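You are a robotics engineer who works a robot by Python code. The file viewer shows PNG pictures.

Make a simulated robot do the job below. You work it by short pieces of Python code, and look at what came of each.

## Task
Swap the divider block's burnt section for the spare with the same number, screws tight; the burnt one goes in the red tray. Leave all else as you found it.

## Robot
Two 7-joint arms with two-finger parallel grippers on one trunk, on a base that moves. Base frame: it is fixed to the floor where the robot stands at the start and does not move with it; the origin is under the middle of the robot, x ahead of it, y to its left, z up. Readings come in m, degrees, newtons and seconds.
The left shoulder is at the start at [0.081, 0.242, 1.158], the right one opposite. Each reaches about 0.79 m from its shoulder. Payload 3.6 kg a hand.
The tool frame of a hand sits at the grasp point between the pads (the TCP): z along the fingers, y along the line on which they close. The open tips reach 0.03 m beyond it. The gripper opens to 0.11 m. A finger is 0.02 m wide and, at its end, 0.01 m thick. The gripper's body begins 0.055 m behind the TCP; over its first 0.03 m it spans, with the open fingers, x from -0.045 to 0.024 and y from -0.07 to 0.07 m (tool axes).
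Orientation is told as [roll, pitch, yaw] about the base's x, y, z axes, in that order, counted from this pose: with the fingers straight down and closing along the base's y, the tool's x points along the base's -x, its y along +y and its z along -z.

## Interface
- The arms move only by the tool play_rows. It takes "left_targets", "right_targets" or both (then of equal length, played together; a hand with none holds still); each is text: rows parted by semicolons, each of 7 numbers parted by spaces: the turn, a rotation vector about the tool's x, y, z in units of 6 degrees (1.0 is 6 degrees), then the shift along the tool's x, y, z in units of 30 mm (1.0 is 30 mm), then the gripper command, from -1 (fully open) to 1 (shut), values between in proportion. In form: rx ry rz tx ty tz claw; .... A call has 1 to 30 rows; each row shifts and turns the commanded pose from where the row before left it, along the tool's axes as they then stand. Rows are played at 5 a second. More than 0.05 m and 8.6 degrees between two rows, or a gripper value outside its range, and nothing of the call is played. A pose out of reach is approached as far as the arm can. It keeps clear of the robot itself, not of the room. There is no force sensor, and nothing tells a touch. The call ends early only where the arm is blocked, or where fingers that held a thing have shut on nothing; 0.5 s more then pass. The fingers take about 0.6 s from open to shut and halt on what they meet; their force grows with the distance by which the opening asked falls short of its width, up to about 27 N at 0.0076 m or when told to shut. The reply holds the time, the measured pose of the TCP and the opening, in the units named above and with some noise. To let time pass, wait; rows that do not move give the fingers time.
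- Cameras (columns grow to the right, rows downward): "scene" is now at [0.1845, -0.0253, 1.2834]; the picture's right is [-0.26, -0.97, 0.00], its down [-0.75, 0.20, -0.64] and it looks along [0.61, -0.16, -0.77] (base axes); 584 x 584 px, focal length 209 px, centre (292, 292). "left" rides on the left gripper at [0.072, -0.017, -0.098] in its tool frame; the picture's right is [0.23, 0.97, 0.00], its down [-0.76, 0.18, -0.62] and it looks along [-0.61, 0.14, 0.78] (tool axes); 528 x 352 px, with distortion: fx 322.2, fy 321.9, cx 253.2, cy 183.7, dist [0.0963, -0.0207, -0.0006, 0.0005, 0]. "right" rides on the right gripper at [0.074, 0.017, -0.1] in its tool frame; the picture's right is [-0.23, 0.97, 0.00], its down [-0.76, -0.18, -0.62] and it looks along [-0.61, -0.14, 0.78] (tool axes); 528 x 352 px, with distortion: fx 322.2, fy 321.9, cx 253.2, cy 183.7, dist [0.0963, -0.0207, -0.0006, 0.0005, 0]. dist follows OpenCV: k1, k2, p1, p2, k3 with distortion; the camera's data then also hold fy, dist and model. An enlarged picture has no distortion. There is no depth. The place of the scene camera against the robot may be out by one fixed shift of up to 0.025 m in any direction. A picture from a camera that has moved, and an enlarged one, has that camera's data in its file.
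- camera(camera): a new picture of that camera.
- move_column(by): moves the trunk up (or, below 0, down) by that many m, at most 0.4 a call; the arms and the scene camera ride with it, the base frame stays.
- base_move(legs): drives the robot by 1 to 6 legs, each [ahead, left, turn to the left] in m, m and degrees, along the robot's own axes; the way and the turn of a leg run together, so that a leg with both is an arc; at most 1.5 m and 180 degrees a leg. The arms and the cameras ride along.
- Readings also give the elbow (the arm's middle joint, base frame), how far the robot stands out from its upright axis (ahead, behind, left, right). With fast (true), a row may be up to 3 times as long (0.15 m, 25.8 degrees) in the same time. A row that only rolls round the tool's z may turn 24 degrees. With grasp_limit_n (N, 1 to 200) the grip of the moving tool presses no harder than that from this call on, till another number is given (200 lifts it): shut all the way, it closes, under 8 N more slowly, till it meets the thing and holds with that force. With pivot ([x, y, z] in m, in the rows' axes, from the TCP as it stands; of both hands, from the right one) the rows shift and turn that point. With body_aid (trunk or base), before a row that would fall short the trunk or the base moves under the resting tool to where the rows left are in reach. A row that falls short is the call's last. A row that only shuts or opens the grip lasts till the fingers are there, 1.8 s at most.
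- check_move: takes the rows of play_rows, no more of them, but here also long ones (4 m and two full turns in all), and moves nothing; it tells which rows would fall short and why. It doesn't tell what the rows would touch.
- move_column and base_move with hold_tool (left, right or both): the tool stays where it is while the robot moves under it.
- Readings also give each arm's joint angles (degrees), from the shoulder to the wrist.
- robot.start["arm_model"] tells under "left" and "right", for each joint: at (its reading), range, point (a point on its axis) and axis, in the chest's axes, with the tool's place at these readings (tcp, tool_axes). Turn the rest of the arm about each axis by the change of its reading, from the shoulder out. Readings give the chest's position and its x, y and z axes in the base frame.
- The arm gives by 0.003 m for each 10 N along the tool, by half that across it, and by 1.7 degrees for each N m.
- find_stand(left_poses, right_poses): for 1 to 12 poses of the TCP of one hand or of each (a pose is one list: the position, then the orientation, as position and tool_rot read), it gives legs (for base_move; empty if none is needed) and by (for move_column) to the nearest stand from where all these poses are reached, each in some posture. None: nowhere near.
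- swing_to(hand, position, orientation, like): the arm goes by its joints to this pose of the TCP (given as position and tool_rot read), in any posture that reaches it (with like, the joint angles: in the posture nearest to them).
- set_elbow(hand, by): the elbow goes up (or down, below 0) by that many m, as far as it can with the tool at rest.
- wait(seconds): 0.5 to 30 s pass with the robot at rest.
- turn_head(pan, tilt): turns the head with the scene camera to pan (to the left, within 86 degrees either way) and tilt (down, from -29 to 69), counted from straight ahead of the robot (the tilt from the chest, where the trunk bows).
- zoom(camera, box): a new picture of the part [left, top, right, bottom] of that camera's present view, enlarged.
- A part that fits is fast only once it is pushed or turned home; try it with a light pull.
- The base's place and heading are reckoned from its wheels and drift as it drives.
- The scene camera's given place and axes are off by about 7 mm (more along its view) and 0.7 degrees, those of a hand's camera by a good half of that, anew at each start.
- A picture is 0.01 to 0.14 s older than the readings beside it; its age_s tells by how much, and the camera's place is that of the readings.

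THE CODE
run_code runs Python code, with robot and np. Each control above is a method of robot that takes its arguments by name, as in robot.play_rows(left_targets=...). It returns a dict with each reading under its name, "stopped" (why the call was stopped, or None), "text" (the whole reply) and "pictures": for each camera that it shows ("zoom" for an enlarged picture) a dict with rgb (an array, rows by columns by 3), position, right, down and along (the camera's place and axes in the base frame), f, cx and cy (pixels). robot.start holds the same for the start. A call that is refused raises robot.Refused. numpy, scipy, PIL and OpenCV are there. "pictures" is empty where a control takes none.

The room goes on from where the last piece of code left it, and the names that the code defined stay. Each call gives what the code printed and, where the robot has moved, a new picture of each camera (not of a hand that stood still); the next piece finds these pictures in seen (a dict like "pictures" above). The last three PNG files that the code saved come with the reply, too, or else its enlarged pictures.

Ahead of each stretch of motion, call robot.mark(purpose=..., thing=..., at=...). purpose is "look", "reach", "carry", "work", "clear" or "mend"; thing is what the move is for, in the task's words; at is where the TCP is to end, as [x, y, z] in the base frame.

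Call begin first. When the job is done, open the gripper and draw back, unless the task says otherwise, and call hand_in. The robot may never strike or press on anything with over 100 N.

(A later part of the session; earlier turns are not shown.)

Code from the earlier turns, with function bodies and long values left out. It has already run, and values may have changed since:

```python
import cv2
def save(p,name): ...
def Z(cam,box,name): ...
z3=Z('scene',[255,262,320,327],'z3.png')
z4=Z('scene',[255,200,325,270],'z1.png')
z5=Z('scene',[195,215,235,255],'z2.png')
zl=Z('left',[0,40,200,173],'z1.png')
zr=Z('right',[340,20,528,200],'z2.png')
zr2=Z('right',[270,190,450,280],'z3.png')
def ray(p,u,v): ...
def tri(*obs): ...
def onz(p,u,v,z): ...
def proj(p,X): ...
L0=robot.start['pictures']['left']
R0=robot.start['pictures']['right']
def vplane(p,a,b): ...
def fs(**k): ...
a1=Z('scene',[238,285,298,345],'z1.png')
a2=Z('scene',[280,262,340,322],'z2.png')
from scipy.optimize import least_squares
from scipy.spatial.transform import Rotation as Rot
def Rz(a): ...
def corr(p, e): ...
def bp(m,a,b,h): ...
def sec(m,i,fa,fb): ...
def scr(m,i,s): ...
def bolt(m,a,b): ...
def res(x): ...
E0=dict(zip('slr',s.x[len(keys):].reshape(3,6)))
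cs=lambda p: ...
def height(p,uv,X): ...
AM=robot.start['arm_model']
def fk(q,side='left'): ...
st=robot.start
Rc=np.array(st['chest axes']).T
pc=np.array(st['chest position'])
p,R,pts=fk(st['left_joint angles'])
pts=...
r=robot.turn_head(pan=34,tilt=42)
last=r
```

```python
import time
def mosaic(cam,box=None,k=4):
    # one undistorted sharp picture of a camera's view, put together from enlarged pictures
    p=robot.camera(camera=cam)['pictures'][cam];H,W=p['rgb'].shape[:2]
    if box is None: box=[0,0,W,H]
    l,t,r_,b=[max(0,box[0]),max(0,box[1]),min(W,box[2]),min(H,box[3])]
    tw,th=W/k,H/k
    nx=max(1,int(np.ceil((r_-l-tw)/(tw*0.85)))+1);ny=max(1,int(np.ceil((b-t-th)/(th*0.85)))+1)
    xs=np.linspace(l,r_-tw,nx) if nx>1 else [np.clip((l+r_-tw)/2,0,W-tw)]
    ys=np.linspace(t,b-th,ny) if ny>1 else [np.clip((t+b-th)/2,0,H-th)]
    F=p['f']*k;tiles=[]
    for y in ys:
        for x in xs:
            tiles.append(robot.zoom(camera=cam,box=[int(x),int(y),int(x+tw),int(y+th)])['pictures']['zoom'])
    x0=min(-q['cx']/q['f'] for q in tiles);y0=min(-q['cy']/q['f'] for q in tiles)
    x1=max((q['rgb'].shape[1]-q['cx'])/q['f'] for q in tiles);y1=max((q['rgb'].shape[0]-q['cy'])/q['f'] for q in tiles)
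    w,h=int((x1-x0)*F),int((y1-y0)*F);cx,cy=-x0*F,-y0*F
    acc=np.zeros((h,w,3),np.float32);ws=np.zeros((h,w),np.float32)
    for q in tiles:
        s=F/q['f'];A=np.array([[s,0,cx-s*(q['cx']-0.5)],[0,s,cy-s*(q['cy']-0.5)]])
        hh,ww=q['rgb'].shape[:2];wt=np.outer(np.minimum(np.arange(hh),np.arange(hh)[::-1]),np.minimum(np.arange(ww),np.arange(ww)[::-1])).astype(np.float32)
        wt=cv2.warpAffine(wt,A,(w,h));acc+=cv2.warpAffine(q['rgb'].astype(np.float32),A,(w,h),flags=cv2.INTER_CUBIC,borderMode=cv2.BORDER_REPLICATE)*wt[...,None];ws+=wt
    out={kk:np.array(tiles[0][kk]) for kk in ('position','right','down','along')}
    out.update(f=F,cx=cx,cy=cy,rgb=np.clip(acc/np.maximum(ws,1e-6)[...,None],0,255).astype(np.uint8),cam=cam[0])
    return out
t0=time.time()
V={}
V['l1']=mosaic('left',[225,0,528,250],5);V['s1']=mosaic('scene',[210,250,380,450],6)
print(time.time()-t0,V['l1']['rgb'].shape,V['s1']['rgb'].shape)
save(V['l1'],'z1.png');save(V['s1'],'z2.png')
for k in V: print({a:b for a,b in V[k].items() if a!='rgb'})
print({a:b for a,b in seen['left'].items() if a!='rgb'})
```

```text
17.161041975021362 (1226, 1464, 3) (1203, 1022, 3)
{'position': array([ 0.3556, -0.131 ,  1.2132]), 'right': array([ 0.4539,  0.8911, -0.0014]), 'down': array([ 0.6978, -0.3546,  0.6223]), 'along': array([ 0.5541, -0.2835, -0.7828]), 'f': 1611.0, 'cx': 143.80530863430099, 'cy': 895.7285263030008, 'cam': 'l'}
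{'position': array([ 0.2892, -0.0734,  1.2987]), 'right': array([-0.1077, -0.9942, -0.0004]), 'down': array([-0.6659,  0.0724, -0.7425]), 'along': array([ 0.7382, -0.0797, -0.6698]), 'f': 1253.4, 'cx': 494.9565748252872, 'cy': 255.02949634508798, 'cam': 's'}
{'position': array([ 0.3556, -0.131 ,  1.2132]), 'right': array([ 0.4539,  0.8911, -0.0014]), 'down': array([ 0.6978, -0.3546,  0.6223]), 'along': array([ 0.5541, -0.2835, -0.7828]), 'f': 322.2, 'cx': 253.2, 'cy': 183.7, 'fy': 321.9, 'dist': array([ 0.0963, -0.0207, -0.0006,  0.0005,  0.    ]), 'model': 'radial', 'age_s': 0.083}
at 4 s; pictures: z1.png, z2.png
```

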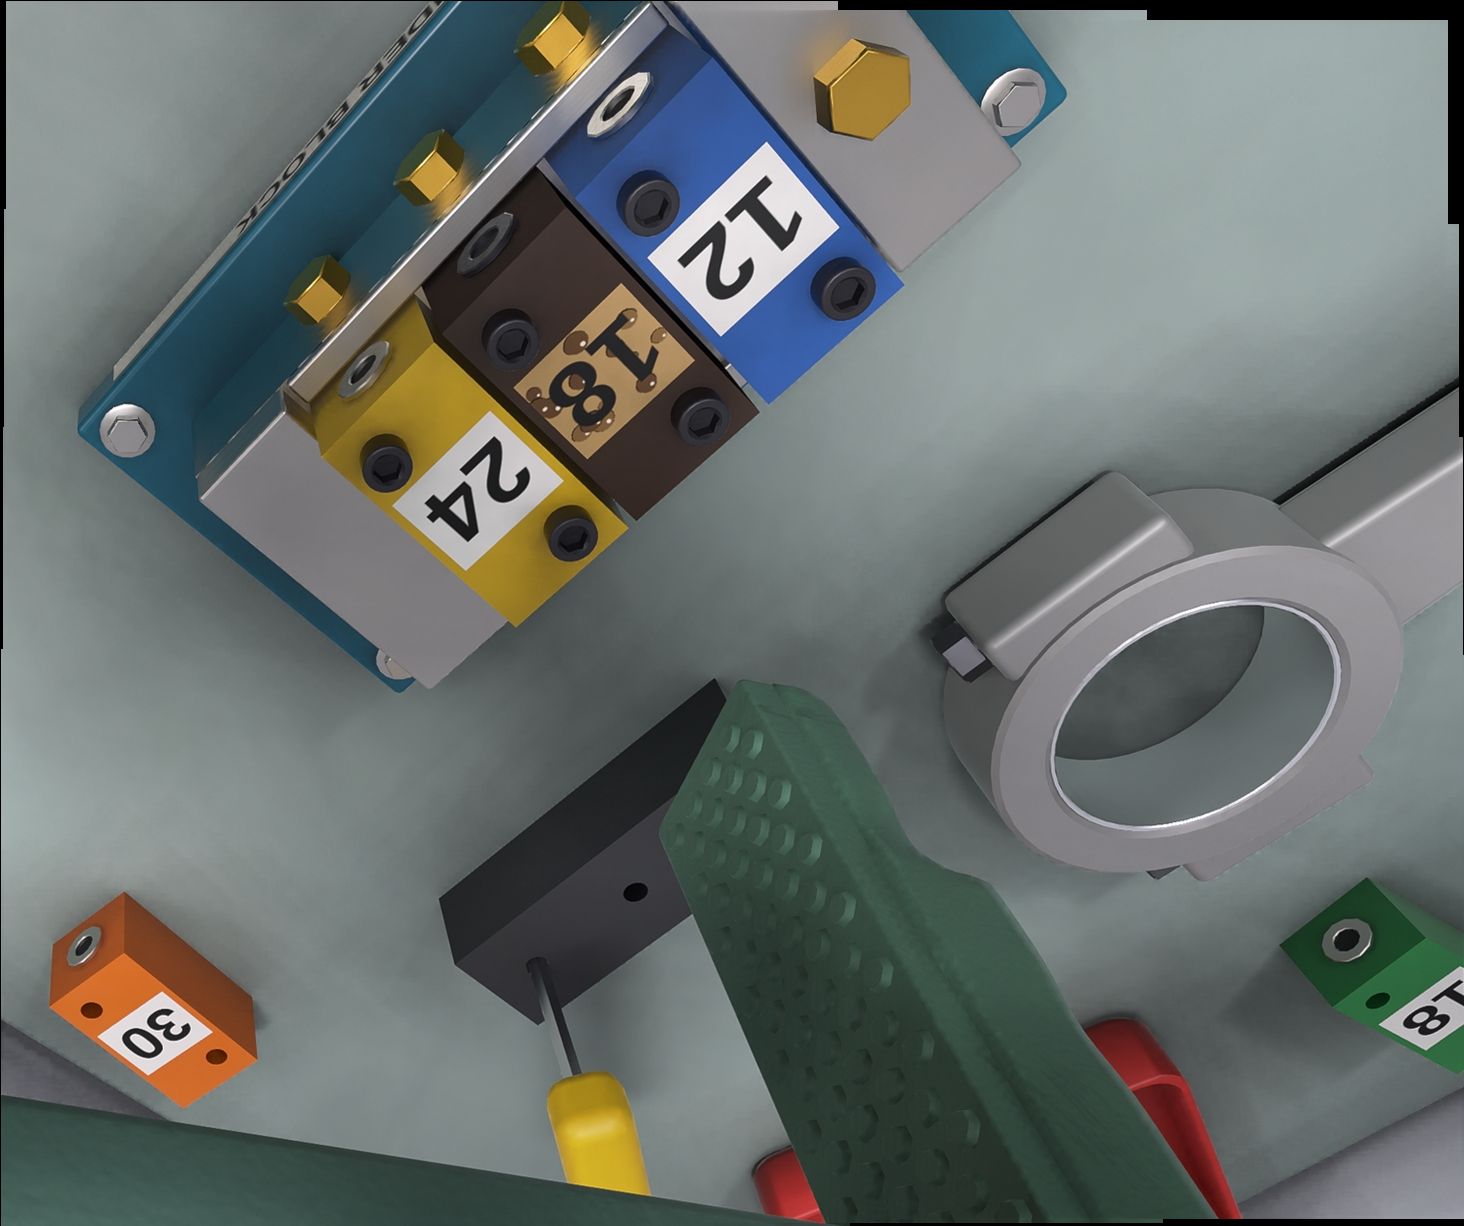

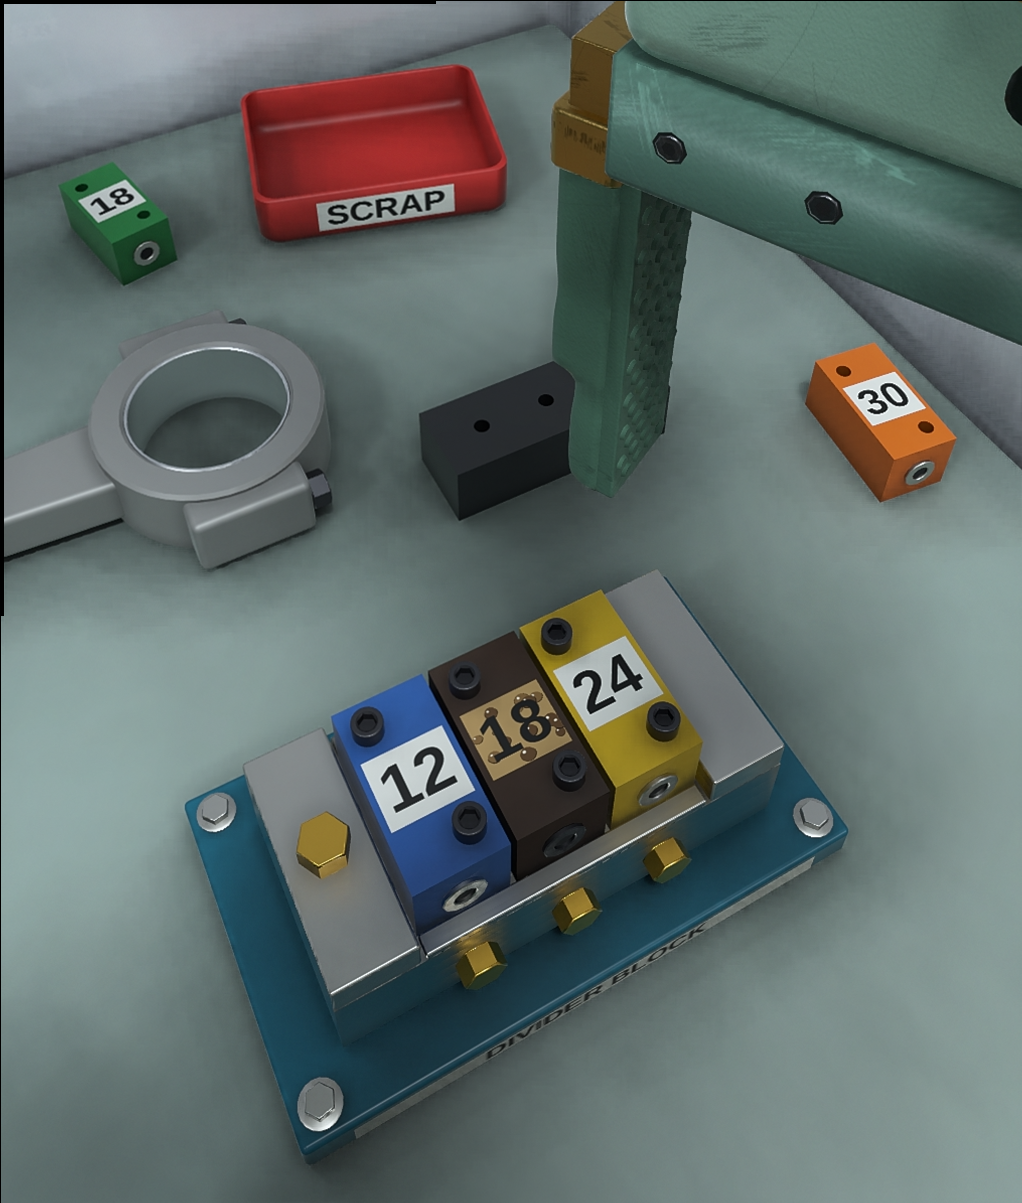

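```python
from scipy.ndimage import map_coordinates, gaussian_filter1d
def samp(img,pts):
    pts=np.asarray(pts,np.float32);sh=pts.shape[:-1];P=pts.reshape(-1,sh[-1],2)
    return cv2.remap(img,P[...,0],P[...,1],cv2.INTER_LINEAR).astype(float).reshape(*sh,3)
def edge_pts(img,P,N,rng=4,thr=2.0,tw=2):
    s=np.arange(-rng-1.5,rng+1.51,0.25);T=np.c_[-N[:,1],N[:,0]]
    prof=np.mean([samp(img,(P+T*k)[:,None,:]+N[:,None,:]*s[None,:,None]) for k in range(-tw,tw+1)],0)
    g=np.linalg.norm(gaussian_filter1d(prof,3.5,axis=1,order=1),axis=2)*4
    g[:,:6]=0;g[:,-6:]=0
    i=g.argmax(1);return P+N*s[i][:,None],g.max(1)>thr
def fit_line(img,a,b,rng=4,t0=0.12,t1=0.88,thr=1.5):
    a=np.array(a,float);b=np.array(b,float);d=(b-a)/np.linalg.norm(b-a);n=np.array([-d[1],d[0]])
    P=a+(b-a)*np.linspace(t0,t1,30)[:,None];Q,ok=edge_pts(img,P,np.tile(n,(30,1)),rng,thr);Q=Q[ok]
    best=None
    for i in range(len(Q)):
        for j in range(i+4,len(Q)):
            dd=Q[j]-Q[i];nn=np.array([-dd[1],dd[0]])/np.linalg.norm(dd);inl=np.abs((Q-Q[i])@nn)<0.6
            if best is None or inl.sum()>best.sum(): best=inl
    Q=Q[best];c=Q.mean(0);nn=np.linalg.svd(Q-c)[2][1];return np.r_[nn,-nn@c]
def quad(p,cs_,rng=4):
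    n=len(cs_);Ls=[fit_line(p['rgb'],cs_[i],cs_[(i+1)%n],rng) for i in range(n)];out=[]
    for i in range(n):
        h=np.cross(Ls[i-1],Ls[i]);out.append(h[:2]/h[2])
    return np.array(out)
OB={}  # view -> {name: (picture, uv)}
def add(v,p,**k):
    OB.setdefault(v,{}).update({n:(p,np.array(uv,float)) for n,uv in k.items()})
def addq(v,p,name,cs_,rng=4):
    q=quad(p,cs_,rng);d=np.abs(q-np.array(cs_)).max()
    add(v,p,**{name+'_'+s:uv for s,uv in zip(['bl','br','fr','fl'],q)});return round(float(d),1)
p=V['l1']
print(addq('l1',p,'L12',[(838,227),(721,335),(648,259),(767,142)]),addq('l1',p,'L24',[(562,483),(466,570),(393,504),(491,411)]))
add('l1',p,S12_bl=(904,285),S12_br=(769,405),S24_bl=(629,526),S24_br=(516,627),S24_fr=(323,453),s12b=(848,292),s12f=(651,207),s18b=(703,419),s18f=(511,345),s24b=(574,537),s24f=(386,469),
    bBL=(1019,104),bFR=(125,433),H_fr=(454,963),H_br=(539,1024),Hb_fr=(439,899),Hb_fl=(715,679),h2=(635.5,891.5),o_f=(91,1010),o_b=(216,1056.5),g_f=(1378,1000.5),Gb_fl=(1367,878),Gb_fr=(1280,945),G_fl=(1424,938),Ob_fl=(125,892))
print(addq('l1',p,'L30',[(212,1030),(148,1075),(98,1038),(162,992)]))
p=V['s1']
print(addq('s1',p,'L12',[(361,765),(442,726),(479,787),(394,831)]),addq('s1',p,'L24',[(554,671),(624,637),(667,690),(595,728)]),addq('s1',p,'L30',[(843,387),(893,370),(925,407),(875,425)]))
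add('s1',p,S12_bl=(332,716),S12_br=(423,674),S24_bl=(520,628),S24_br=(600,590),S24_fr=(701,742),s12b=(366,722),s12f=(469,819),s18b=(464,676),s18f=(569,768),s24b=(557,632),s24f=(664,716),
    bBL=(214,808),bFR=(815,814),bFL=(319,1101),H_fl=(457,473),H_bl=(418,413),Hb_fl=(460,520),h1=(481.5,426),h2=(546,400),o_f=(926,427),o_b=(843.5,371),g_f=(143.5,214.5),g_b=(81,188),Gb_fl=(125,284),Gb_fr=(177,259),G_fl=(112,244),Ob_fl=(882,501))
# start views
print(addq('s0',z3,'L12',[(124,276),(219,222),(271,277),(173,335)]),addq('s0',z3,'L24',[(345,151),(427,105),(484,152),(402,202)]))
add('s0',z3,S12_bl=(75,232),S12_br=(183,176),S24_bl=(294,116),S24_br=(391,64),S24_fr=(538,196),s12b=(122,225),s12f=(269,301),s18b=(236,165),s18f=(382,237),s24b=(343,106),s24f=(490,175))
add('s0',a1,bBL=(93,210),bFL=(304,494));add('s0',a2,bFR=(489,336))
add('s0',z4,H_fl=(165,514),H_fr=(406,396),H_bl=(103,456),h1=(182,461),h2=(257,426),Hb_fr=(404,462),Hb_fl=(170,583))
add('s0',z5,g_f=(331,259),g_b=(167,218),Gb_fl=(310,434),Gb_fr=(424,369),G_fl=(274,324))
add('l0',zl,bFL=(347,78),bBL=(422,269),s18f=(101,241),s24f=(25,252))
add('r0',zr,bFR=(217,212),s18f=(477,233));add('r0',zr2,o_f=(99,212),Hb_fr=(323,171),Ob_fl=(129,133))
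PL={'top':lambda n:n[:3] in('L12','L24','S12','S24'),'head':lambda n:n[:3] in ('s12','s18','s24'),'hold':lambda n:n[:2]=='H_' or n in('h1','h2'),'table':lambda n:n[1:3]=='b_','sp':lambda n:n[:2] in('o_','g_','G_') or n[:3] in('L30','LG_'),'bolt':lambda n:n in('bBL','bFR','bFL','bBR')}
from scipy.sparse import lil_matrix
PT={};VE={};CE={c:E0[c].copy() for c in 'slr'};DR=np.zeros(3)
def vcorr(p,v,CE_=None,ve=None,dr=None):
    CE_=CE if CE_ is None else CE_;ve=VE.get(v,np.zeros(6)) if ve is None else ve;dr=DR if dr is None else dr
    q=corr(p,CE_[v[0]]+ve)
    if v[1:]=='0':
        R=Rz(dr[2]);q['position']=R@q['position']+[dr[0],dr[1],0]
        for k in('right','down','along'): q[k]=R@q[k]
    return q
def BA(show=True):
    global DR
    names=sorted({n for v in OB for n in OB[v] if sum(n in OB[w] for w in OB)>1});views=list(OB)
    for n in names:
        if n not in PT: PT[n]=tri(*[(vcorr(OB[v][n][0],v),*OB[v][n][1]) for v in views if n in OB[v]])[0]
    D={}
    for v in views:
        ns=[n for n in OB[v] if n in names]
        D[v]=(ns,[names.index(n) for n in ns],np.array([[(OB[v][n][1][0]-OB[v][n][0]['cx'])/OB[v][n][0]['f'],(OB[v][n][1][1]-OB[v][n][0]['cy'])/OB[v][n][0]['f']] for n in ns]),np.array([OB[v][n][0]['f']/(0.5 if n[0]=='L' else 1.2) for n in ns]),OB[v][ns[0]][0])
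    groups=[[i for i,n in enumerate(names) if f(n)] for f in PL.values()]
    nv=len(views)
    def un(x): return dict(zip('slr',x[:18].reshape(3,6))),x[18:21],x[21:21+6*nv].reshape(nv,6),x[21+6*nv:].reshape(-1,3)
    def rs(x):
        ce,dr,ve,X=un(x);r=[]
        for j,v in enumerate(views):
            ns,ix,xy,w,p=D[v];q=vcorr(p,v,ce,ve[j],dr);Y=(X[ix]-q['position'])@np.c_[q['right'],q['down'],q['along']]
            r.append(((Y[:,:2]/Y[:,2:]-xy)*w[:,None]).ravel())
        for j,v in enumerate(views): r+=[ve[j,:3]/(0.008 if v=='s0' else 0.0004),ve[j,3:]/np.radians(0.08)]
        for c,(sp,sr) in dict(s=(np.array([.012,.012,.02]),.5),l=(np.array([.003,.003,.005]),.3),r=(np.array([.003,.003,.005]),.3)).items(): r+=[ce[c][:3]/sp,ce[c][3:]/np.radians(sr)]
        r.append(dr/[.003,.003,.6])
        for g in groups:
            if g: r.append((X[g,2]-X[g,2].mean())/0.0002)
        return np.concatenate(r)
    x0=np.r_[CE['s'],CE['l'],CE['r'],DR,np.ravel([VE.get(v,np.zeros(6)) for v in views]),np.ravel([PT[n] for n in names])]
    s=least_squares(rs,x0,x_scale='jac',loss='soft_l1',f_scale=2.0,max_nfev=25)
    ce,DR,ve,X=un(s.x);CE.update(ce);VE.update(zip(views,ve));PT.update(zip(names,X))
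    sd=un(np.sqrt(np.diag(np.linalg.inv(s.jac.T@s.jac))))
    if show:
        for c in 'sl': print(c,ce[c][:3]*1000,np.degrees(ce[c][3:]),'+-',sd[0][c][:3]*1000,np.degrees(sd[0][c][3:]))
        print('drift',DR);k=0
        for j,v in enumerate(views):
            n=len(D[v][0]);e=np.linalg.norm(s.fun[k:k+2*n].reshape(-1,2),axis=1);k+=2*n
            print(v,'rms',round(float(np.sqrt((e**2).mean())),2),[(a,round(float(b),1)) for a,b in zip(D[v][0],e) if b>3],np.round(ve[j,:3]*1000,2),np.round(np.degrees(ve[j,3:]),3))
        print({k:round(float(X[g,2].mean()),4) for k,g in zip(PL,groups) if g},'sd',sd[3][names.index('s12f')]*1000)
BA()
for n in ['s18f','s18b','h1','h2','H_fl','H_fr','H_bl','g_f','g_b']: print(n,PT[n])
```

```text
1.7 2.6
1.8
4.0 4.5 2.8
4.2 5.2
s [ 1.4394  2.0829 35.9982] [ 0.1844 -0.5489 -0.6578] +- [2.8098 3.0391 3.7653] [0.2116 0.2194 0.2249]
l [ 1.1548  3.1228 -7.1191] [-0.3583 -0.0268  0.0551] +- [2.6265 2.6937 3.8539] [0.2124 0.203  0.216 ]
drift [ 0.0006  0.0001 -0.068 ]
l1 rms 4.16 [('g_f', 16.0), ('G_fl', 17.5)] [ 0.76  0.24 -0.33] [-0.119 -0.05  -0.095]
s1 rms 2.15 [('g_b', 11.4)] [ 0.33  0.41 -0.13] [ 0.063 -0.089 -0.155]
s0 rms 5.28 [('L24_fr', 3.2), ('S24_fr', 4.3), ('g_f', 19.2), ('G_fl', 22.1)] [-0.08 -0.45 -0.56] [-0.096  0.093 -0.02 ]
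l0 rms 0.6 [] [ 0.44 -0.18  0.14] [0.037 0.172 0.045]
r0 rms 11.46 [('bFR', 3.0), ('o_f', 25.3)] [-0.12 -0.02 -0.01] [-0.    -0.055  0.033]
{'top': 0.9037, 'head': 0.9102, 'hold': 0.8569, 'table': 0.8223, 'sp': 0.8204, 'bolt': 0.8467} sd [4.5404 2.8862 6.0481]
s18f [ 0.4879 -0.117   0.9102]
s18b [ 0.5197 -0.0877  0.9101]
h1 [ 0.6674 -0.1049  0.8569]
h2 [ 0.6797 -0.1348  0.8569]
H_fl [ 0.6425 -0.0934  0.8569]
H_fr [ 0.6823 -0.1911  0.8569]
H_bl [ 0.6769 -0.0785  0.8569]
g_f [0.8697 0.0677 0.8204]
g_b [0.9052 0.1046 0.8214]
at 4 s; pictures: none, as the robot has not moved
```

```python
ZH={'top':0.9164,'head':0.922,'hold':0.873,'table':0.844,'sp':0.872,'bolt':0.861}
def initPT(force=False):
    for v in list(OB)[::-1]:
        for n,(p,uv) in OB[v].items():
            if n not in PT:
                for k,f in PL.items():
                    if f(n): PT[n]=onz(vcorr(p,v),*uv,ZH[k])
PT.clear();VE.clear();CE={c:E0[c].copy() for c in 'slr'};DR=np.zeros(3);initPT()
BA();BA()
for n in ['s18f','s18b','h1','h2','H_fl','H_fr','H_bl','g_f','g_b']: print(n,PT[n])
```

```text
s [ 3.3878  3.5497 38.9084] [-0.1082 -0.4554 -0.6034] +- [2.7131 2.8312 3.5429] [0.1834 0.1928 0.1926]
l [-0.2806  2.512  -5.3501] [-0.06    0.0818  0.013 ] +- [2.5526 2.5186 3.6834] [0.1821 0.1824 0.1949]
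drift [ 0.0019 -0.0008 -0.5123]
l1 rms 0.68 [] [ 0.01 -0.05  0.01] [0.019 0.018 0.012]
s1 rms 0.79 [] [0.01 0.01 0.01] [-0.007 -0.    -0.008]
s0 rms 0.95 [('S24_fr', 3.4)] [-3.34 -3.28  0.78] [ 0.004 -0.01  -0.005]
l0 rms 0.5 [] [-0.01  0.1  -0.04] [-0.023 -0.013 -0.011]
r0 rms 0.77 [] [-0.02 -0.04  0.01] [-0.005 -0.009  0.004]
{'top': 0.9143, 'head': 0.9201, 'hold': 0.8719, 'table': 0.8415, 'sp': 0.8695, 'bolt': 0.8591} sd [4.173  2.7664 5.268 ]
s [ 3.3878  3.5497 38.9084] [-0.1082 -0.4554 -0.6034] +- [2.7131 2.8312 3.5429] [0.1834 0.1928 0.1926]
l [-0.2806  2.512  -5.3501] [-0.06    0.0818  0.013 ] +- [2.5526 2.5186 3.6834] [0.1821 0.1824 0.1949]
drift [ 0.0019 -0.0008 -0.5123]
l1 rms 0.68 [] [ 0.01 -0.05  0.01] [0.019 0.018 0.012]
s1 rms 0.79 [] [0.01 0.01 0.01] [-0.007 -0.    -0.008]
s0 rms 0.95 [('S24_fr', 3.4)] [-3.34 -3.28  0.78] [ 0.004 -0.01  -0.005]
l0 rms 0.5 [] [-0.01  0.1  -0.04] [-0.023 -0.013 -0.011]
r0 rms 0.77 [] [-0.02 -0.04  0.01] [-0.005 -0.009  0.004]
{'top': 0.9143, 'head': 0.9201, 'hold': 0.8719, 'table': 0.8415, 'sp': 0.8695, 'bolt': 0.8591} sd [4.173  2.7664 5.268 ]
s18f [ 0.4804 -0.1176  0.9201]
s18b [ 0.5109 -0.0897  0.9201]
h1 [ 0.649  -0.1066  0.8719]
h2 [ 0.6604 -0.1347  0.8719]
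H_fl [ 0.6255 -0.0956  0.8719]
H_fr [ 0.6625 -0.188   0.8719]
H_bl [ 0.6582 -0.0816  0.8719]
g_f [0.801  0.0475 0.8694]
g_b [0.8251 0.0811 0.8695]
at 4 s; pictures: none, as the robot has not moved
```

```python
RT0=np.diag([-1.,1,-1])
def Rtool(roll,pitch,yaw): return Rot.from_euler('xyz',[roll,pitch,yaw],degrees=True).as_matrix()@RT0
def claw(w): return float(np.clip(1-2*w/0.11,-1,1))
CMD=dict(p=np.array(last['left_position']),R=Rtool(*last['left_tool_rot']),yaw=last['left_tool_rot'][2],w=0.11,tilt=np.zeros(2))
LOG=[]
def Rty(yaw,tilt): return Rot.from_rotvec(np.radians([tilt[0],tilt[1],0])).as_matrix()@Rtool(0,0,yaw)
def path(wps,acc=0.5):
    # wps: dicts with p, yaw, w, tilt, v (m/s), r (blend radius at that point), om (deg/s)
    S=[np.r_[CMD['p'],CMD['yaw'],CMD['w'],CMD['tilt']]];vs=[];rs=[];oms=[]
    for w in wps:
        a=S[-1];S.append(np.r_[w.get('p',a[:3]),w.get('yaw',a[3]),w.get('w',a[4]),w.get('tilt',a[5:7])]);vs.append(w.get('v',0.2));rs.append(w.get('r',0.0));oms.append(w.get('om',41.))
    S=np.array(S);n=len(wps);pts=[S[0]];lim=[(vs[0],oms[0])]
    Ls=[max(np.linalg.norm(S[i+1,:3]-S[i,:3]),1e-9) for i in range(n)]
    for i in range(n):
        f0=min(rs[i-1]/Ls[i],0.49) if i>0 else 0;f1=min(rs[i]/Ls[i],0.49) if i<n-1 else 0
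        for t in np.linspace(f0,1-f1,80)[1:]: pts.append(S[i]+t*(S[i+1]-S[i]));lim.append((vs[i],oms[i]))
        if f1>0:
            A=pts[-1];B=S[i+1];C_=S[i+1]+min(rs[i]/Ls[i+1],0.49)*(S[i+2]-S[i+1])
            for t in np.linspace(0,1,30)[1:]: pts.append((1-t)**2*A+2*t*(1-t)*B+t*t*C_);lim.append((vs[i]*(1-t)+vs[i+1]*t,min(oms[i],oms[i+1])))
    pts=np.array(pts);lim=np.array(lim)[1:];d=np.diff(pts,axis=0)
    dl=np.linalg.norm(d[:,:3],axis=1);da=np.sqrt(d[:,3]**2+d[:,5]**2+d[:,6]**2)
    dt=np.maximum.reduce([dl/lim[:,0],da/lim[:,1],np.abs(d[:,4])/0.15,np.full(len(d),1e-6)])
    ds=np.maximum(np.maximum(dl,da*0.002),1e-8);v=ds/dt
    for i in range(len(v)): v[i]=min(v[i],np.sqrt((v[i-1] if i else 0)**2+2*acc*ds[i]))
    for i in range(len(v))[::-1]: v[i]=min(v[i],np.sqrt((v[i+1] if i<len(v)-1 else 0)**2+2*acc*ds[i]))
    T=np.r_[0,np.cumsum(ds/v)];N=max(1,int(np.ceil(T[-1]/0.2)))
    return np.array([np.interp(np.linspace(0,T[-1],N+1)[1:],T,pts[:,k]) for k in range(7)]).T
def rows_of(Q,C_):
    p,R=C_['p'].copy(),C_['R'].copy();out=[]
    for q in Q:
        R2=Rty(q[3],q[5:7]);rv=np.degrees(Rot.from_matrix(R.T@R2).as_rotvec())/6;t=R.T@(q[:3]-p)/0.03
        out.append(' '.join('%.5f'%x for x in np.r_[rv,t,claw(q[4])]));p,R=q[:3],R2
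    return '; '.join(out),dict(p=np.array(p),R=R,yaw=float(Q[-1][3]),w=float(Q[-1][4]),tilt=np.array(Q[-1][5:7]))
def check(wps):
    Q=path(wps);Q=Q[np.unique(np.linspace(0,len(Q)-1,min(30,len(Q))).round().astype(int))]
    print(len(path(wps)),'rows:',robot.check_move(left_targets=rows_of(Q,CMD)[0])['text'])
def report(r):
    e=(np.array(r['left_position'])-CMD['p'])*1000
    print('t',r['time_s'],'pos',r['left_position'],'err',np.round(e,1),'rot',r['left_tool_rot'],'cmdyaw',round((CMD['yaw']+180)%360-180,1),'w',r['left_grip_width'],'q',r['left_joint angles'],'elb',r['left_elbow'],'chest',r['chest position'],'STOP '+str(r['stopped']) if r['stopped'] else '')
def play(Q,**kw):
    global last
    k=int(np.ceil(len(Q)/30))
    for part in np.array_split(np.array(Q),k):
        txt,C2=rows_of(part,CMD);r=robot.play_rows(left_targets=txt,**kw);CMD.update(C2);last=r
        LOG.append((dict(CMD),{k:v for k,v in r.items() if k!='pictures'},{c:{k:v for k,v in p.items() if k!='rgb'} for c,p in r['pictures'].items()}));report(r)
        if r['stopped']: print(r['text']);raise RuntimeError('stopped')
    return r
def go(wps,**kw): return play(path(wps),**kw)
hk=onz(vcorr(z4,'s0'),340,386,0.8719);print(hk,onz(vcorr(V['l1'],'l1'),538,966,0.8719))
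c4=vcorr(z4,'s0')
print('near end top',tri((c4,355,203),(vcorr(V['l1'],'l1'),594,1131)),'near end bottom',tri((c4,353,249),(vcorr(V['l1'],'l1'),583,1075)))
print('top mid',height(c4,(339,133),hk))
check([dict(p=[hk[0],hk[1],1.02],yaw=-8,w=0.045),dict(p=[hk[0],hk[1],0.938])])
```

```text
[ 0.6734 -0.1674  0.8719] [ 0.6744 -0.1671  0.8719]
near end top (array([ 0.645 , -0.1624,  0.962 ]), [0.5, 0.5]) near end bottom (array([ 0.6383, -0.1603,  0.9509]), [0.3, 0.3])
top mid [ 0.6739 -0.1658  0.967 ]
11 rows: every row is in reach
at 4 s; pictures: scene
```

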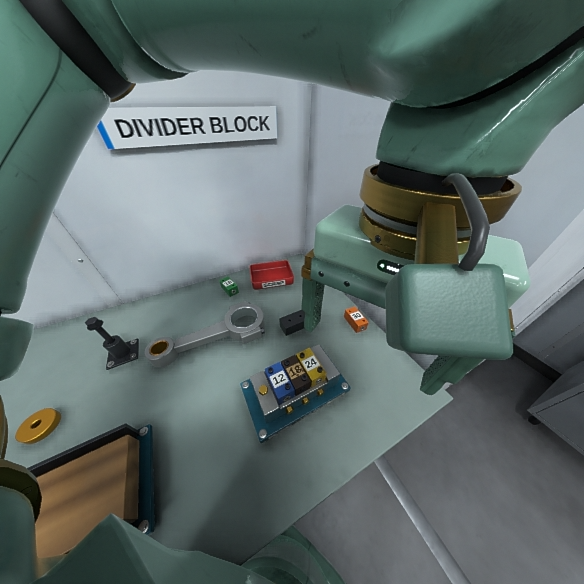

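```python
V['f1']=mosaic('left',[50,70,155,190],5)
wp=[dict(p=[0.60,-0.166,1.06],yaw=-150,w=0.06,r=0.04),dict(p=[0.674,-0.167,1.02],yaw=-188,w=0.045)]
check(wp+[dict(p=[0.674,-0.167,0.938])])
robot.mark(purpose="reach",thing="hex key",at=[0.674,-0.167,0.94])
r=go(wp);print(r['text'])
```

```text
22 rows: every row is in reach
t 8.5 pos [0.6743, -0.1666, 1.0209] err [0.3 0.4 0.9] rot [0.0, 0.3, 171.9] cmdyaw 172.0 w 0.044 q [88.2, 40.7, -63.0, 93.5, 136.2, -141.0, -43.9] elb [0.6423, 0.1044, 1.1212] chest [0.16, -0.044, 1.1592] 
time_s: 8.5
left_position: [0.6743, -0.1666, 1.0209]
left_tool_rot: [0.0, 0.3, 171.9]
left_grip_width: 0.044
left_joint angles: [88.2, 40.7, -63.0, 93.5, 136.2, -141.0, -43.9]
left_elbow: [0.6423, 0.1044, 1.1212]
right_position: [0.2157, -0.4671, 1.048]
right_tool_rot: [0.0, 0.2, -40.4]
right_grip_width: 0.1099
right_joint angles: [106.0, 68.7, -79.5, 129.3, -122.4, 126.1, -162.6]
right_elbow: [-0.0552, -0.5422, 1.1775]
left joints allow a turn about the tool's z of: [140.0, -260.0]
trunk travel left (down, up): [-0.274, 0.489]
robot x, y, heading: [0.1127, -0.0032, -40.5]
stands out: [0.611, 0.327, 0.502, 0.589]
chest position: [0.16, -0.044, 1.1592]
chest axes: [[0.7516, -0.6366, -0.1726], [0.6463, 0.7631, 0.0001], [0.1317, -0.1116, 0.985]]
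head pan, tilt: [34.1, 42.0]
at 9 s; pictures: scene, left, 080_zoom.png, 081_zoom.png
```

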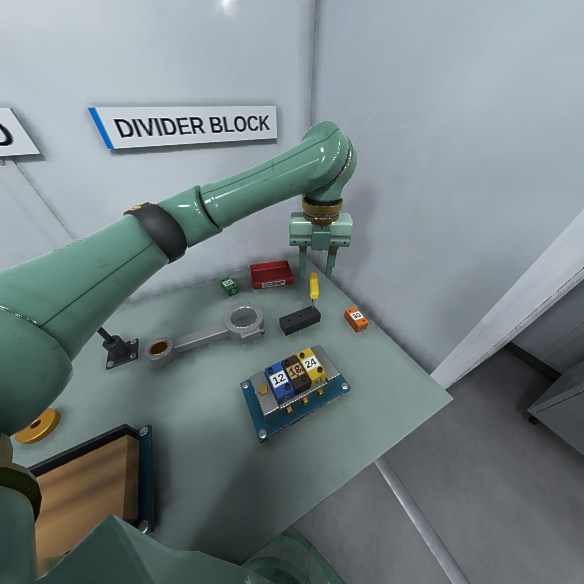

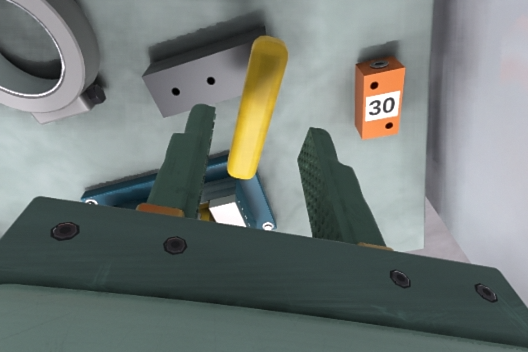

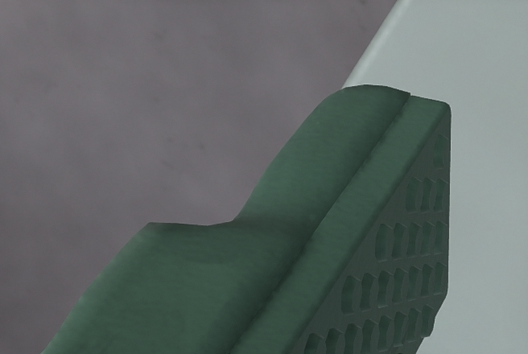

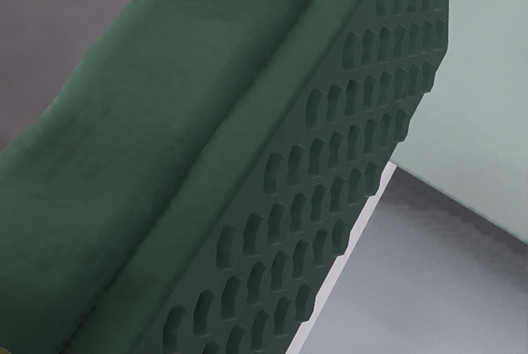

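```python
V['l2']=mosaic('left',[75,15,415,240],4);V['s2']=mosaic('scene',[265,235,375,400],6)
save(V['l2'],'z1.png');save(V['s2'],'z2.png');save(V['f1'],'z3.png')
def pred(v,names=None):
    q=vcorr(V[v],v);H,W=q['rgb'].shape[:2];o={}
    for n in (names or PT):
        uv=proj(q,PT[n])
        if 0<uv[0]<W and 0<uv[1]<H: o[n]=tuple(int(round(x)) for x in uv)
    return o
print(pred('l2'));print(pred('s2'))
```

```text
{'bFR': (764, 808), 'o_f': (1254, 377), 'Hb_fr': (798, 152), 'Ob_fl': (1116, 377), 'bBL': (54, 710), 'L24_bl': (435, 865), 'L24_br': (538, 842), 'S12_bl': (149, 874), 'S12_br': (262, 848), 'S24_bl': (394, 817), 'S24_br': (517, 788), 's18b': (313, 885), 's24b': (439, 856), 'H_fl': (342, 343), 'H_fr': (804, 204), 'H_bl': (254, 178), 'h1': (389, 237), 'h2': (531, 191), 'Hb_fl': (370, 288), 'L30_bl': (1161, 256), 'L30_br': (1296, 231), 'L30_fr': (1287, 334), 'L30_fl': (1158, 357), 'o_b': (1193, 210), 'H_br': (762, 4)}
{'bFR': (485, 905), 's18f': (239, 856), 'o_f': (596, 517), 'Hb_fr': (334, 522), 'Ob_fl': (550, 591), 's24f': (334, 807), 'L12_bl': (29, 855), 'L12_br': (111, 815), 'L12_fr': (144, 880), 'L12_fl': (61, 923), 'L24_bl': (222, 761), 'L24_br': (295, 725), 'L24_fr': (333, 783), 'L24_fl': (260, 821), 'S12_bl': (1, 806), 'S12_br': (92, 764), 'S24_bl': (189, 719), 'S24_br': (271, 680), 'S24_fr': (371, 832), 's12b': (36, 812), 's12f': (139, 909), 's18b': (134, 767), 's24b': (226, 722), 'H_fl': (128, 563), 'H_fr': (340, 477), 'H_bl': (89, 503), 'h1': (151, 516), 'h2': (216, 490), 'Hb_fl': (129, 610), 'L30_bl': (512, 478), 'L30_br': (565, 461), 'L30_fr': (596, 497), 'L30_fl': (542, 515), 'o_b': (514, 461), 'H_br': (297, 419)}
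at 9 s; pictures: z1.png, z2.png, z3.png
```

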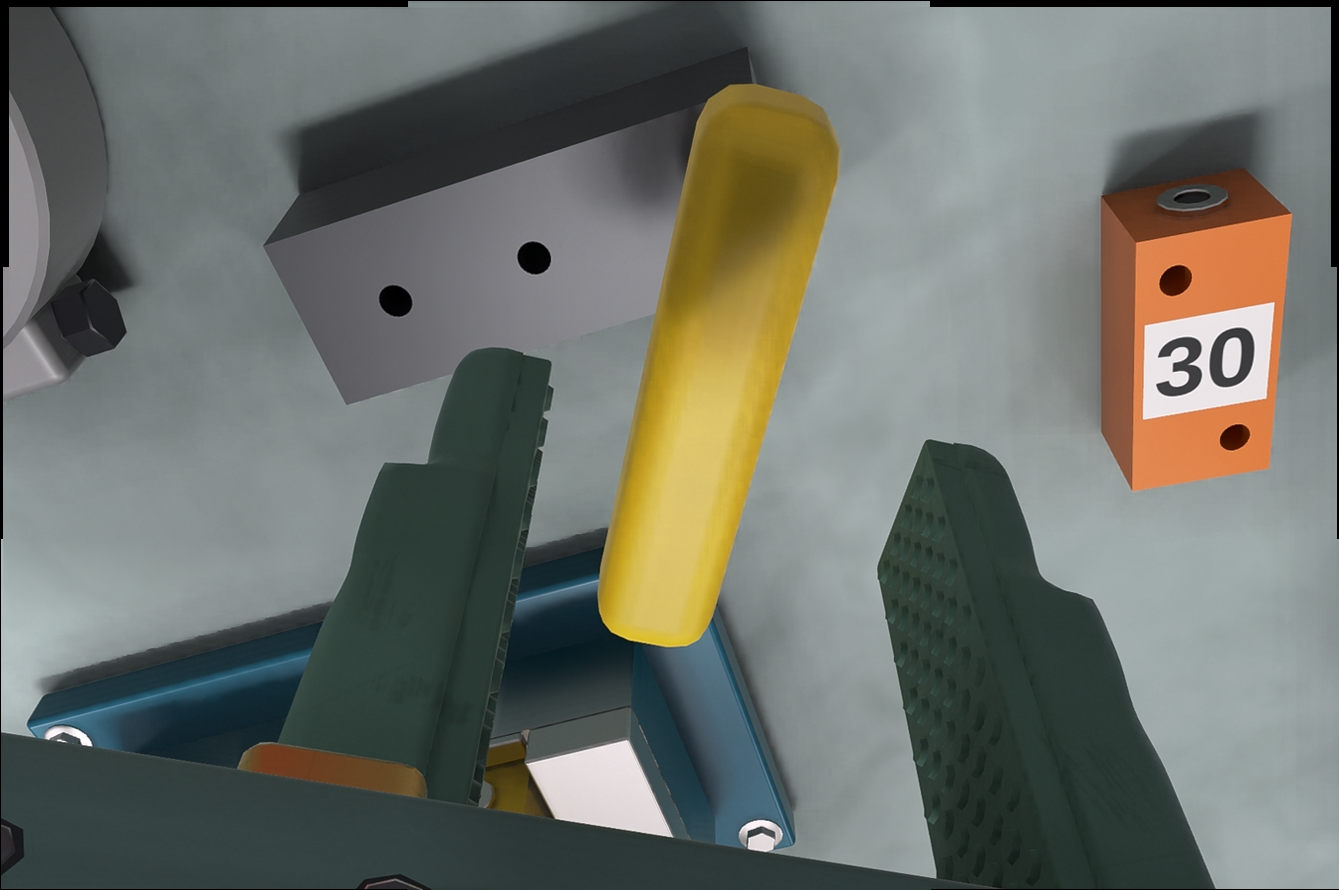

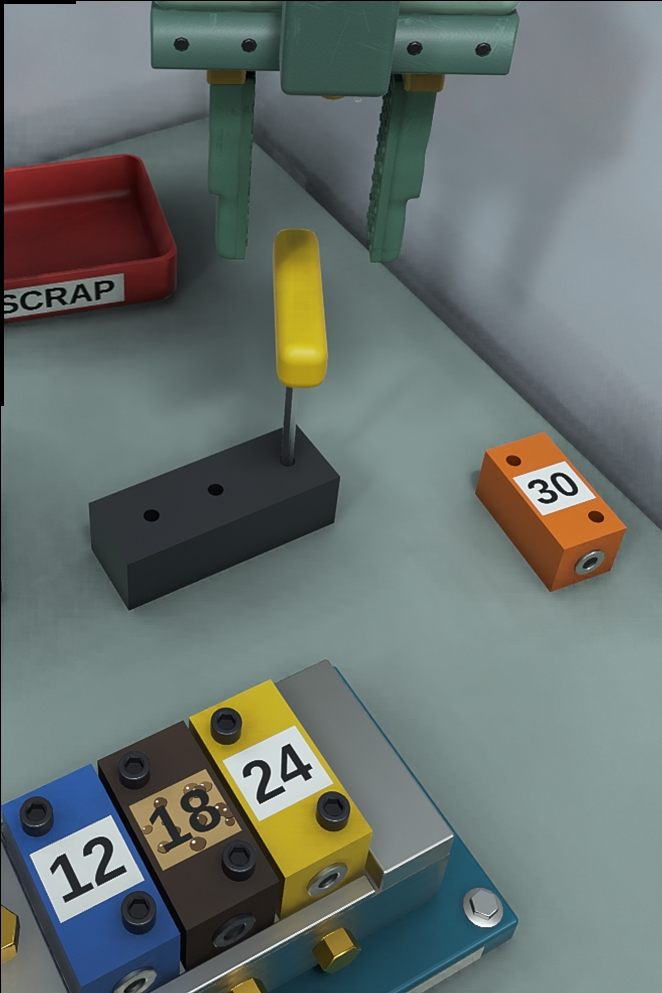

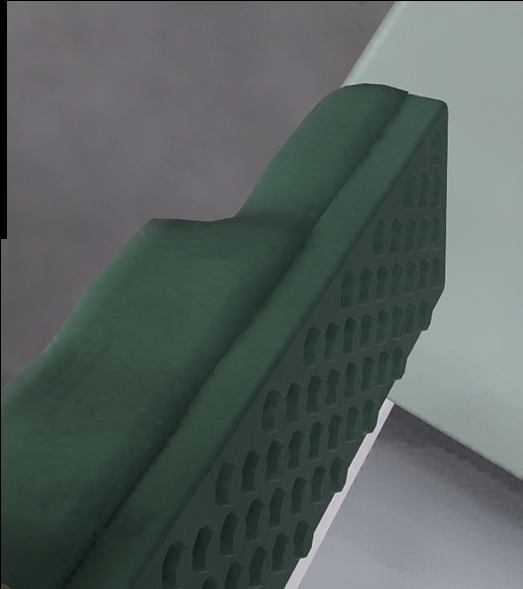

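```python
def camR(p):
    R=np.c_[p['right'],p['down'],p['along']];U,_,Vt=np.linalg.svd(R);return U@Vt
def nominal():
    Ts=[(robot.start,L0)]+[(l[1],l[2]['left']) for l in LOG if 'left' in l[2]]
    ts=[];Rs=[]
    for r,p in Ts:
        R=Rtool(*r['left_tool_rot']);ts.append(R.T@(p['position']-r['left_position']));Rs.append(R.T@camR(p))
    return np.array(ts),Rot.from_matrix(Rs)
ts,Rs=nominal();print(ts,Rs.as_matrix())
TC=ts.mean(0);RC=Rs.mean().as_matrix()
def intool(p):
    q=dict(p);q['position']=TC;q['right'],q['down'],q['along']=RC.T;return q
def toolpose(p):
    R=camR(p)@RC.T;return p['position']-R@TC,R
p=V['l2']
print(addq('l2',p,'L30',[(1145,324),(1274,303),(1266,398),(1143,419)]))
add('l2',p,H_bl=(263,245),H_fl=(346,404),h1=(395.5,300.5),h2=(534,257.5),o_b=(1175,280),o_f=(1234.5,437),Ob_fl=(1101,432),Hb_bl=(299,193),O_bl=(1136,242),O_br=(1291,213),O_fr=(1269,467),O_fl=(1133,490),Ob_bl=(1102,196),C_br=(628,739))
p=V['s2']
print(addq('s2',p,'L30',[(512,478),(565,461),(596,497),(542,515)]),addq('s2',p,'L12',[(29,855),(111,815),(144,880),(61,923)]),addq('s2',p,'L24',[(222,761),(295,725),(333,783),(260,821)]))
add('s2',p,H_bl=(89,504),H_fl=(127,563),H_fr=(340,477),h1=(151.5,515.5),h2=(215.5,490),Hb_fl=(129,610),Hb_fr=(335,522),Hb_bl=(92,549),o_b=(513.5,460.5),o_f=(596,517),O_bl=(485,452),O_br=(545,433),O_fr=(627,527),O_fl=(564,550),Ob_fl=(552,591),Ob_bl=(476,492),C_br=(328,660),bFR=(485,904))
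add('l1',V['l1'],C_br=(429,688),O_bl=(257,1058),O_br=(184,1108),O_fr=(50,1004),O_fl=(125,952))
add('s0',a2,C_br=(250,55))
PL['sp']=lambda n:n[:2] in('o_','g_','G_','O_') or n[:3] in('L30','LG_')
FO=[(V['f1'],.1102,1,-1,(448,101)),(V['f1'],.1102,-1,-1,(445,291)),(V['l1'],.1102,1,1,(738,680)),(V['l1'],.1102,-1,1,(659,832)),(V['l2'],.044,1,-1,(552,360)),(V['l2'],.044,1,1,(927,439)),(V['l2'],.044,-1,1,(877,570))]
def fres(x,e):
    return np.ravel([(proj(corr(intool(p),e),[sx*x[0],sy*(w/2+x[1]),x[2]])-uv)/3 for p,w,sx,sy,uv in FO])
s=least_squares(lambda x:np.r_[fres(x[:3],x[3:]),(x[2]-0.03)/0.002,x[3:6]/.006,x[6:]/np.radians(.3)],np.r_[.01,0,.03,np.zeros(6)],x_scale='jac');print('fingers only',s.x[:6]*1000,np.degrees(s.x[6:]),s.fun[:14]*3)
initPT();BA()
for n in ['s18f','s18b','h1','h2','H_fl','H_fr','H_bl','g_f','g_b']: print(n,PT[n])
s=least_squares(lambda x:np.ravel([(proj(corr(intool(p),CE['l']),[sx*x[0]+x[3],sy*(w/2+x[1])+x[4],x[2]])-uv) for p,w,sx,sy,uv in FO]),[.01,0,.03,0,0]);print(s.x*1000,s.fun)
```

```text
[[ 0.0734 -0.0158 -0.0989]] [[[ 0.2276 -0.7625 -0.6057]
  [ 0.9738  0.1782  0.1415]
  [ 0.     -0.622   0.783 ]]]
1.5
0.8 0.9 1.4
fingers only [  9.7824   0.8745  31.0275  -4.1586   1.7253 -10.4396] [-0.0196 -0.0164  0.2201] [ 0.3128  0.4976 -0.1739 -1.6538  1.9833 -0.3913 -0.9222  1.7332 -0.129   0.5018 -1.0152 -0.034  -0.5869 -0.573 ]
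s [ 3.8655  4.886  37.1384] [-0.2214 -0.3831 -0.2692] +- [1.2264 2.5578 3.0125] [0.1414 0.1686 0.1708]
l [-1.5714  0.7065 -7.3705] [0.1948 0.1329 0.2754] +- [0.9553 2.1643 2.9533] [0.1429 0.1531 0.18  ]
drift [ 0.0031  0.0005 -0.5164]
l1 rms 0.78 [] [-0.19  0.06  0.56] [ 0.015 -0.045  0.054]
s1 rms 0.8 [] [-0.07 -0.02  0.03] [-0.056 -0.006  0.012]
s0 rms 0.98 [('S24_fr', 3.3)] [-2.84 -2.2   0.21] [ 0.038  0.034 -0.026]
l0 rms 0.76 [] [ 0.06  0.3  -0.02] [-0.094  0.003 -0.013]
r0 rms 0.85 [] [-0.03 -0.08  0.01] [-0.    -0.008  0.008]
l2 rms 0.52 [] [-0.05 -0.65  0.46] [ 0.358  0.054 -0.016]
s2 rms 0.7 [] [ 0.07  0.18 -0.04] [-0.035 -0.018  0.011]
{'top': 0.915, 'head': 0.9207, 'hold': 0.8742, 'table': 0.8441, 'sp': 0.8721, 'bolt': 0.8606} sd [0.9471 0.7831 3.4916]
s18f [ 0.4767 -0.1171  0.9207]
s18b [ 0.5073 -0.0893  0.9207]
h1 [ 0.6431 -0.1069  0.8742]
h2 [ 0.6543 -0.1347  0.8742]
H_fl [ 0.6196 -0.0953  0.8744]
H_fr [ 0.6559 -0.1874  0.8742]
H_bl [ 0.6523 -0.0818  0.8742]
g_f [0.7947 0.0456 0.8721]
g_b [0.8188 0.0789 0.8721]
[ 9.7898  1.0109 34.7427 -0.0939  3.1582] [ 0.6905  0.5213 -0.2243 -1.5332  1.3641 -0.5351 -1.2255  1.6043 -0.5054  0.389  -0.4227  0.07    0.0323 -0.4651]
at 9 s; pictures: none, as the robot has not moved
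```

```python
print(last['pictures'].keys())
r1={'left_position':[0.423,-0.164,1.1142],'left_tool_rot':[0.0,0.2,-40.2],'left_joint angles':[135.9, 28.7, -96.5, 122.8, 153.5, -100.0, 121.1],'chest position':[0.1598, -0.0438, 1.1597],'chest axes':[[0.7517, -0.6367, -0.172], [0.6463, 0.7631, 0.0001], [0.1312, -0.1112, 0.9851]]}
def eul(R): return Rot.from_matrix(R@RT0).as_euler('xyz',degrees=True)
for r,p in [(robot.start,L0),(r1,V['l1']),(last,V['l2'])]:
    R=Rtool(*r['left_tool_rot']);d=p['position']-r['left_position']
    print(R.T@d*1000,'base err',(d-R@np.array([.072,-.017,-.098]))*1000,eul(toolpose(p)[1]),r['left_tool_rot'])
    Rc=np.array(r['chest axes']).T;pp,RR,_=fk(r['left_joint angles']);print('   fk-read',(Rc@pp+r['chest position']-r['left_position'])*1000,eul(Rc@RR))
R=Rtool(*robot.start['right_tool_rot']);print(R.T@(R0['position']-robot.start['right_position'])*1000)
print({a:b for a,b in V['s2'].items() if a!='rgb'})
```

```text
dict_keys([])
[ 73.3551 -15.7717 -98.9282] base err [-1.3588  1.2259  0.9258] [-0.  -0.1  0.1] [0.0, -0.1, 0.1]
   fk-read [0.3596 0.3206 2.1788] [ 0.0299 -0.0857  0.0649]
[ 73.1251 -18.2986 -98.7453] base err [-1.6955 -0.2673  0.7493] [ -0.0688  -0.044  -40.1523] [0.0, 0.2, -40.2]
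   fk-read [-1.1222  0.9907 -0.2215] [  0.0292   0.0132 -40.1867]
[ 69.1293 -16.8355 -98.5394] base err [-2.868   0.242   0.5244] [  0.1146   0.2537 171.8837] [0.0, 0.3, 171.9]
   fk-read [-1.0607 -0.1578 -0.5738] [  0.1225   0.349  171.9715]
[  74.0695   17.5293 -101.7   ]
{'position': array([ 0.2895, -0.0736,  1.2982]), 'right': array([-0.1076, -0.9942, -0.0004]), 'down': array([-0.666 ,  0.0724, -0.7425]), 'along': array([ 0.7382, -0.0796, -0.6699]), 'f': 1253.4, 'cx': 165.01908587035103, 'cy': 345.0399068198249, 'cam': 's'}
at 9 s; pictures: none, as the robot has not moved
```

```python
keep=OB['l2'].pop('C_br');BA();print(PT['C_br'],proj(vcorr(V['l2'],'l2'),PT['C_br']),proj(vcorr(V['l2'],'l2'),PT['bFR']),proj(vcorr(V['l2'],'l2'),PT['bBL']))
OB['l2']['C_br']=keep
save(cv2.resize(V['l2']['rgb'][660:880,480:820],None,fx=3,fy=3,interpolation=cv2.INTER_CUBIC),'z1.png')
```

```text
s [ 5.0503  4.8539 35.7145] [-0.0963 -0.5421 -0.4279] +- [1.2667 2.5382 2.9702] [0.1374 0.173  0.1716]
l [-2.4593  1.1796 -8.6359] [-0.0035  0.2126  0.1394] +- [1.0046 2.1433 2.9387] [0.14   0.1566 0.1804]
drift [ 0.0026 -0.0008 -0.5089]
l1 rms 0.77 [] [ 0.   -0.14  0.06] [0.04  0.01  0.043]
s1 rms 0.77 [] [-0.08 -0.09  0.05] [-0.019 -0.002  0.01 ]
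s0 rms 0.98 [('S24_fr', 3.3)] [-3.1  -3.51  1.36] [ 0.014  0.008 -0.032]
l0 rms 0.67 [] [-0.05  0.19 -0.11] [-0.049 -0.032 -0.016]
r0 rms 0.82 [] [-0.   -0.06 -0.01] [-0.006 -0.001  0.005]
l2 rms 0.49 [] [ 0.01 -0.03  0.  ] [ 0.008  0.037 -0.016]
s2 rms 0.71 [] [ 0.09  0.1  -0.05] [ 0.003 -0.018  0.012]
{'top': 0.9199, 'head': 0.9255, 'hold': 0.8786, 'table': 0.8491, 'sp': 0.8767, 'bolt': 0.8657} sd [0.8841 0.7393 3.3727]
[ 0.5509 -0.1592  0.9035] [628.004  736.3449] [760.9801 842.0004] [ 62.2906 748.5172]
at 9 s; pictures: z1.png
```

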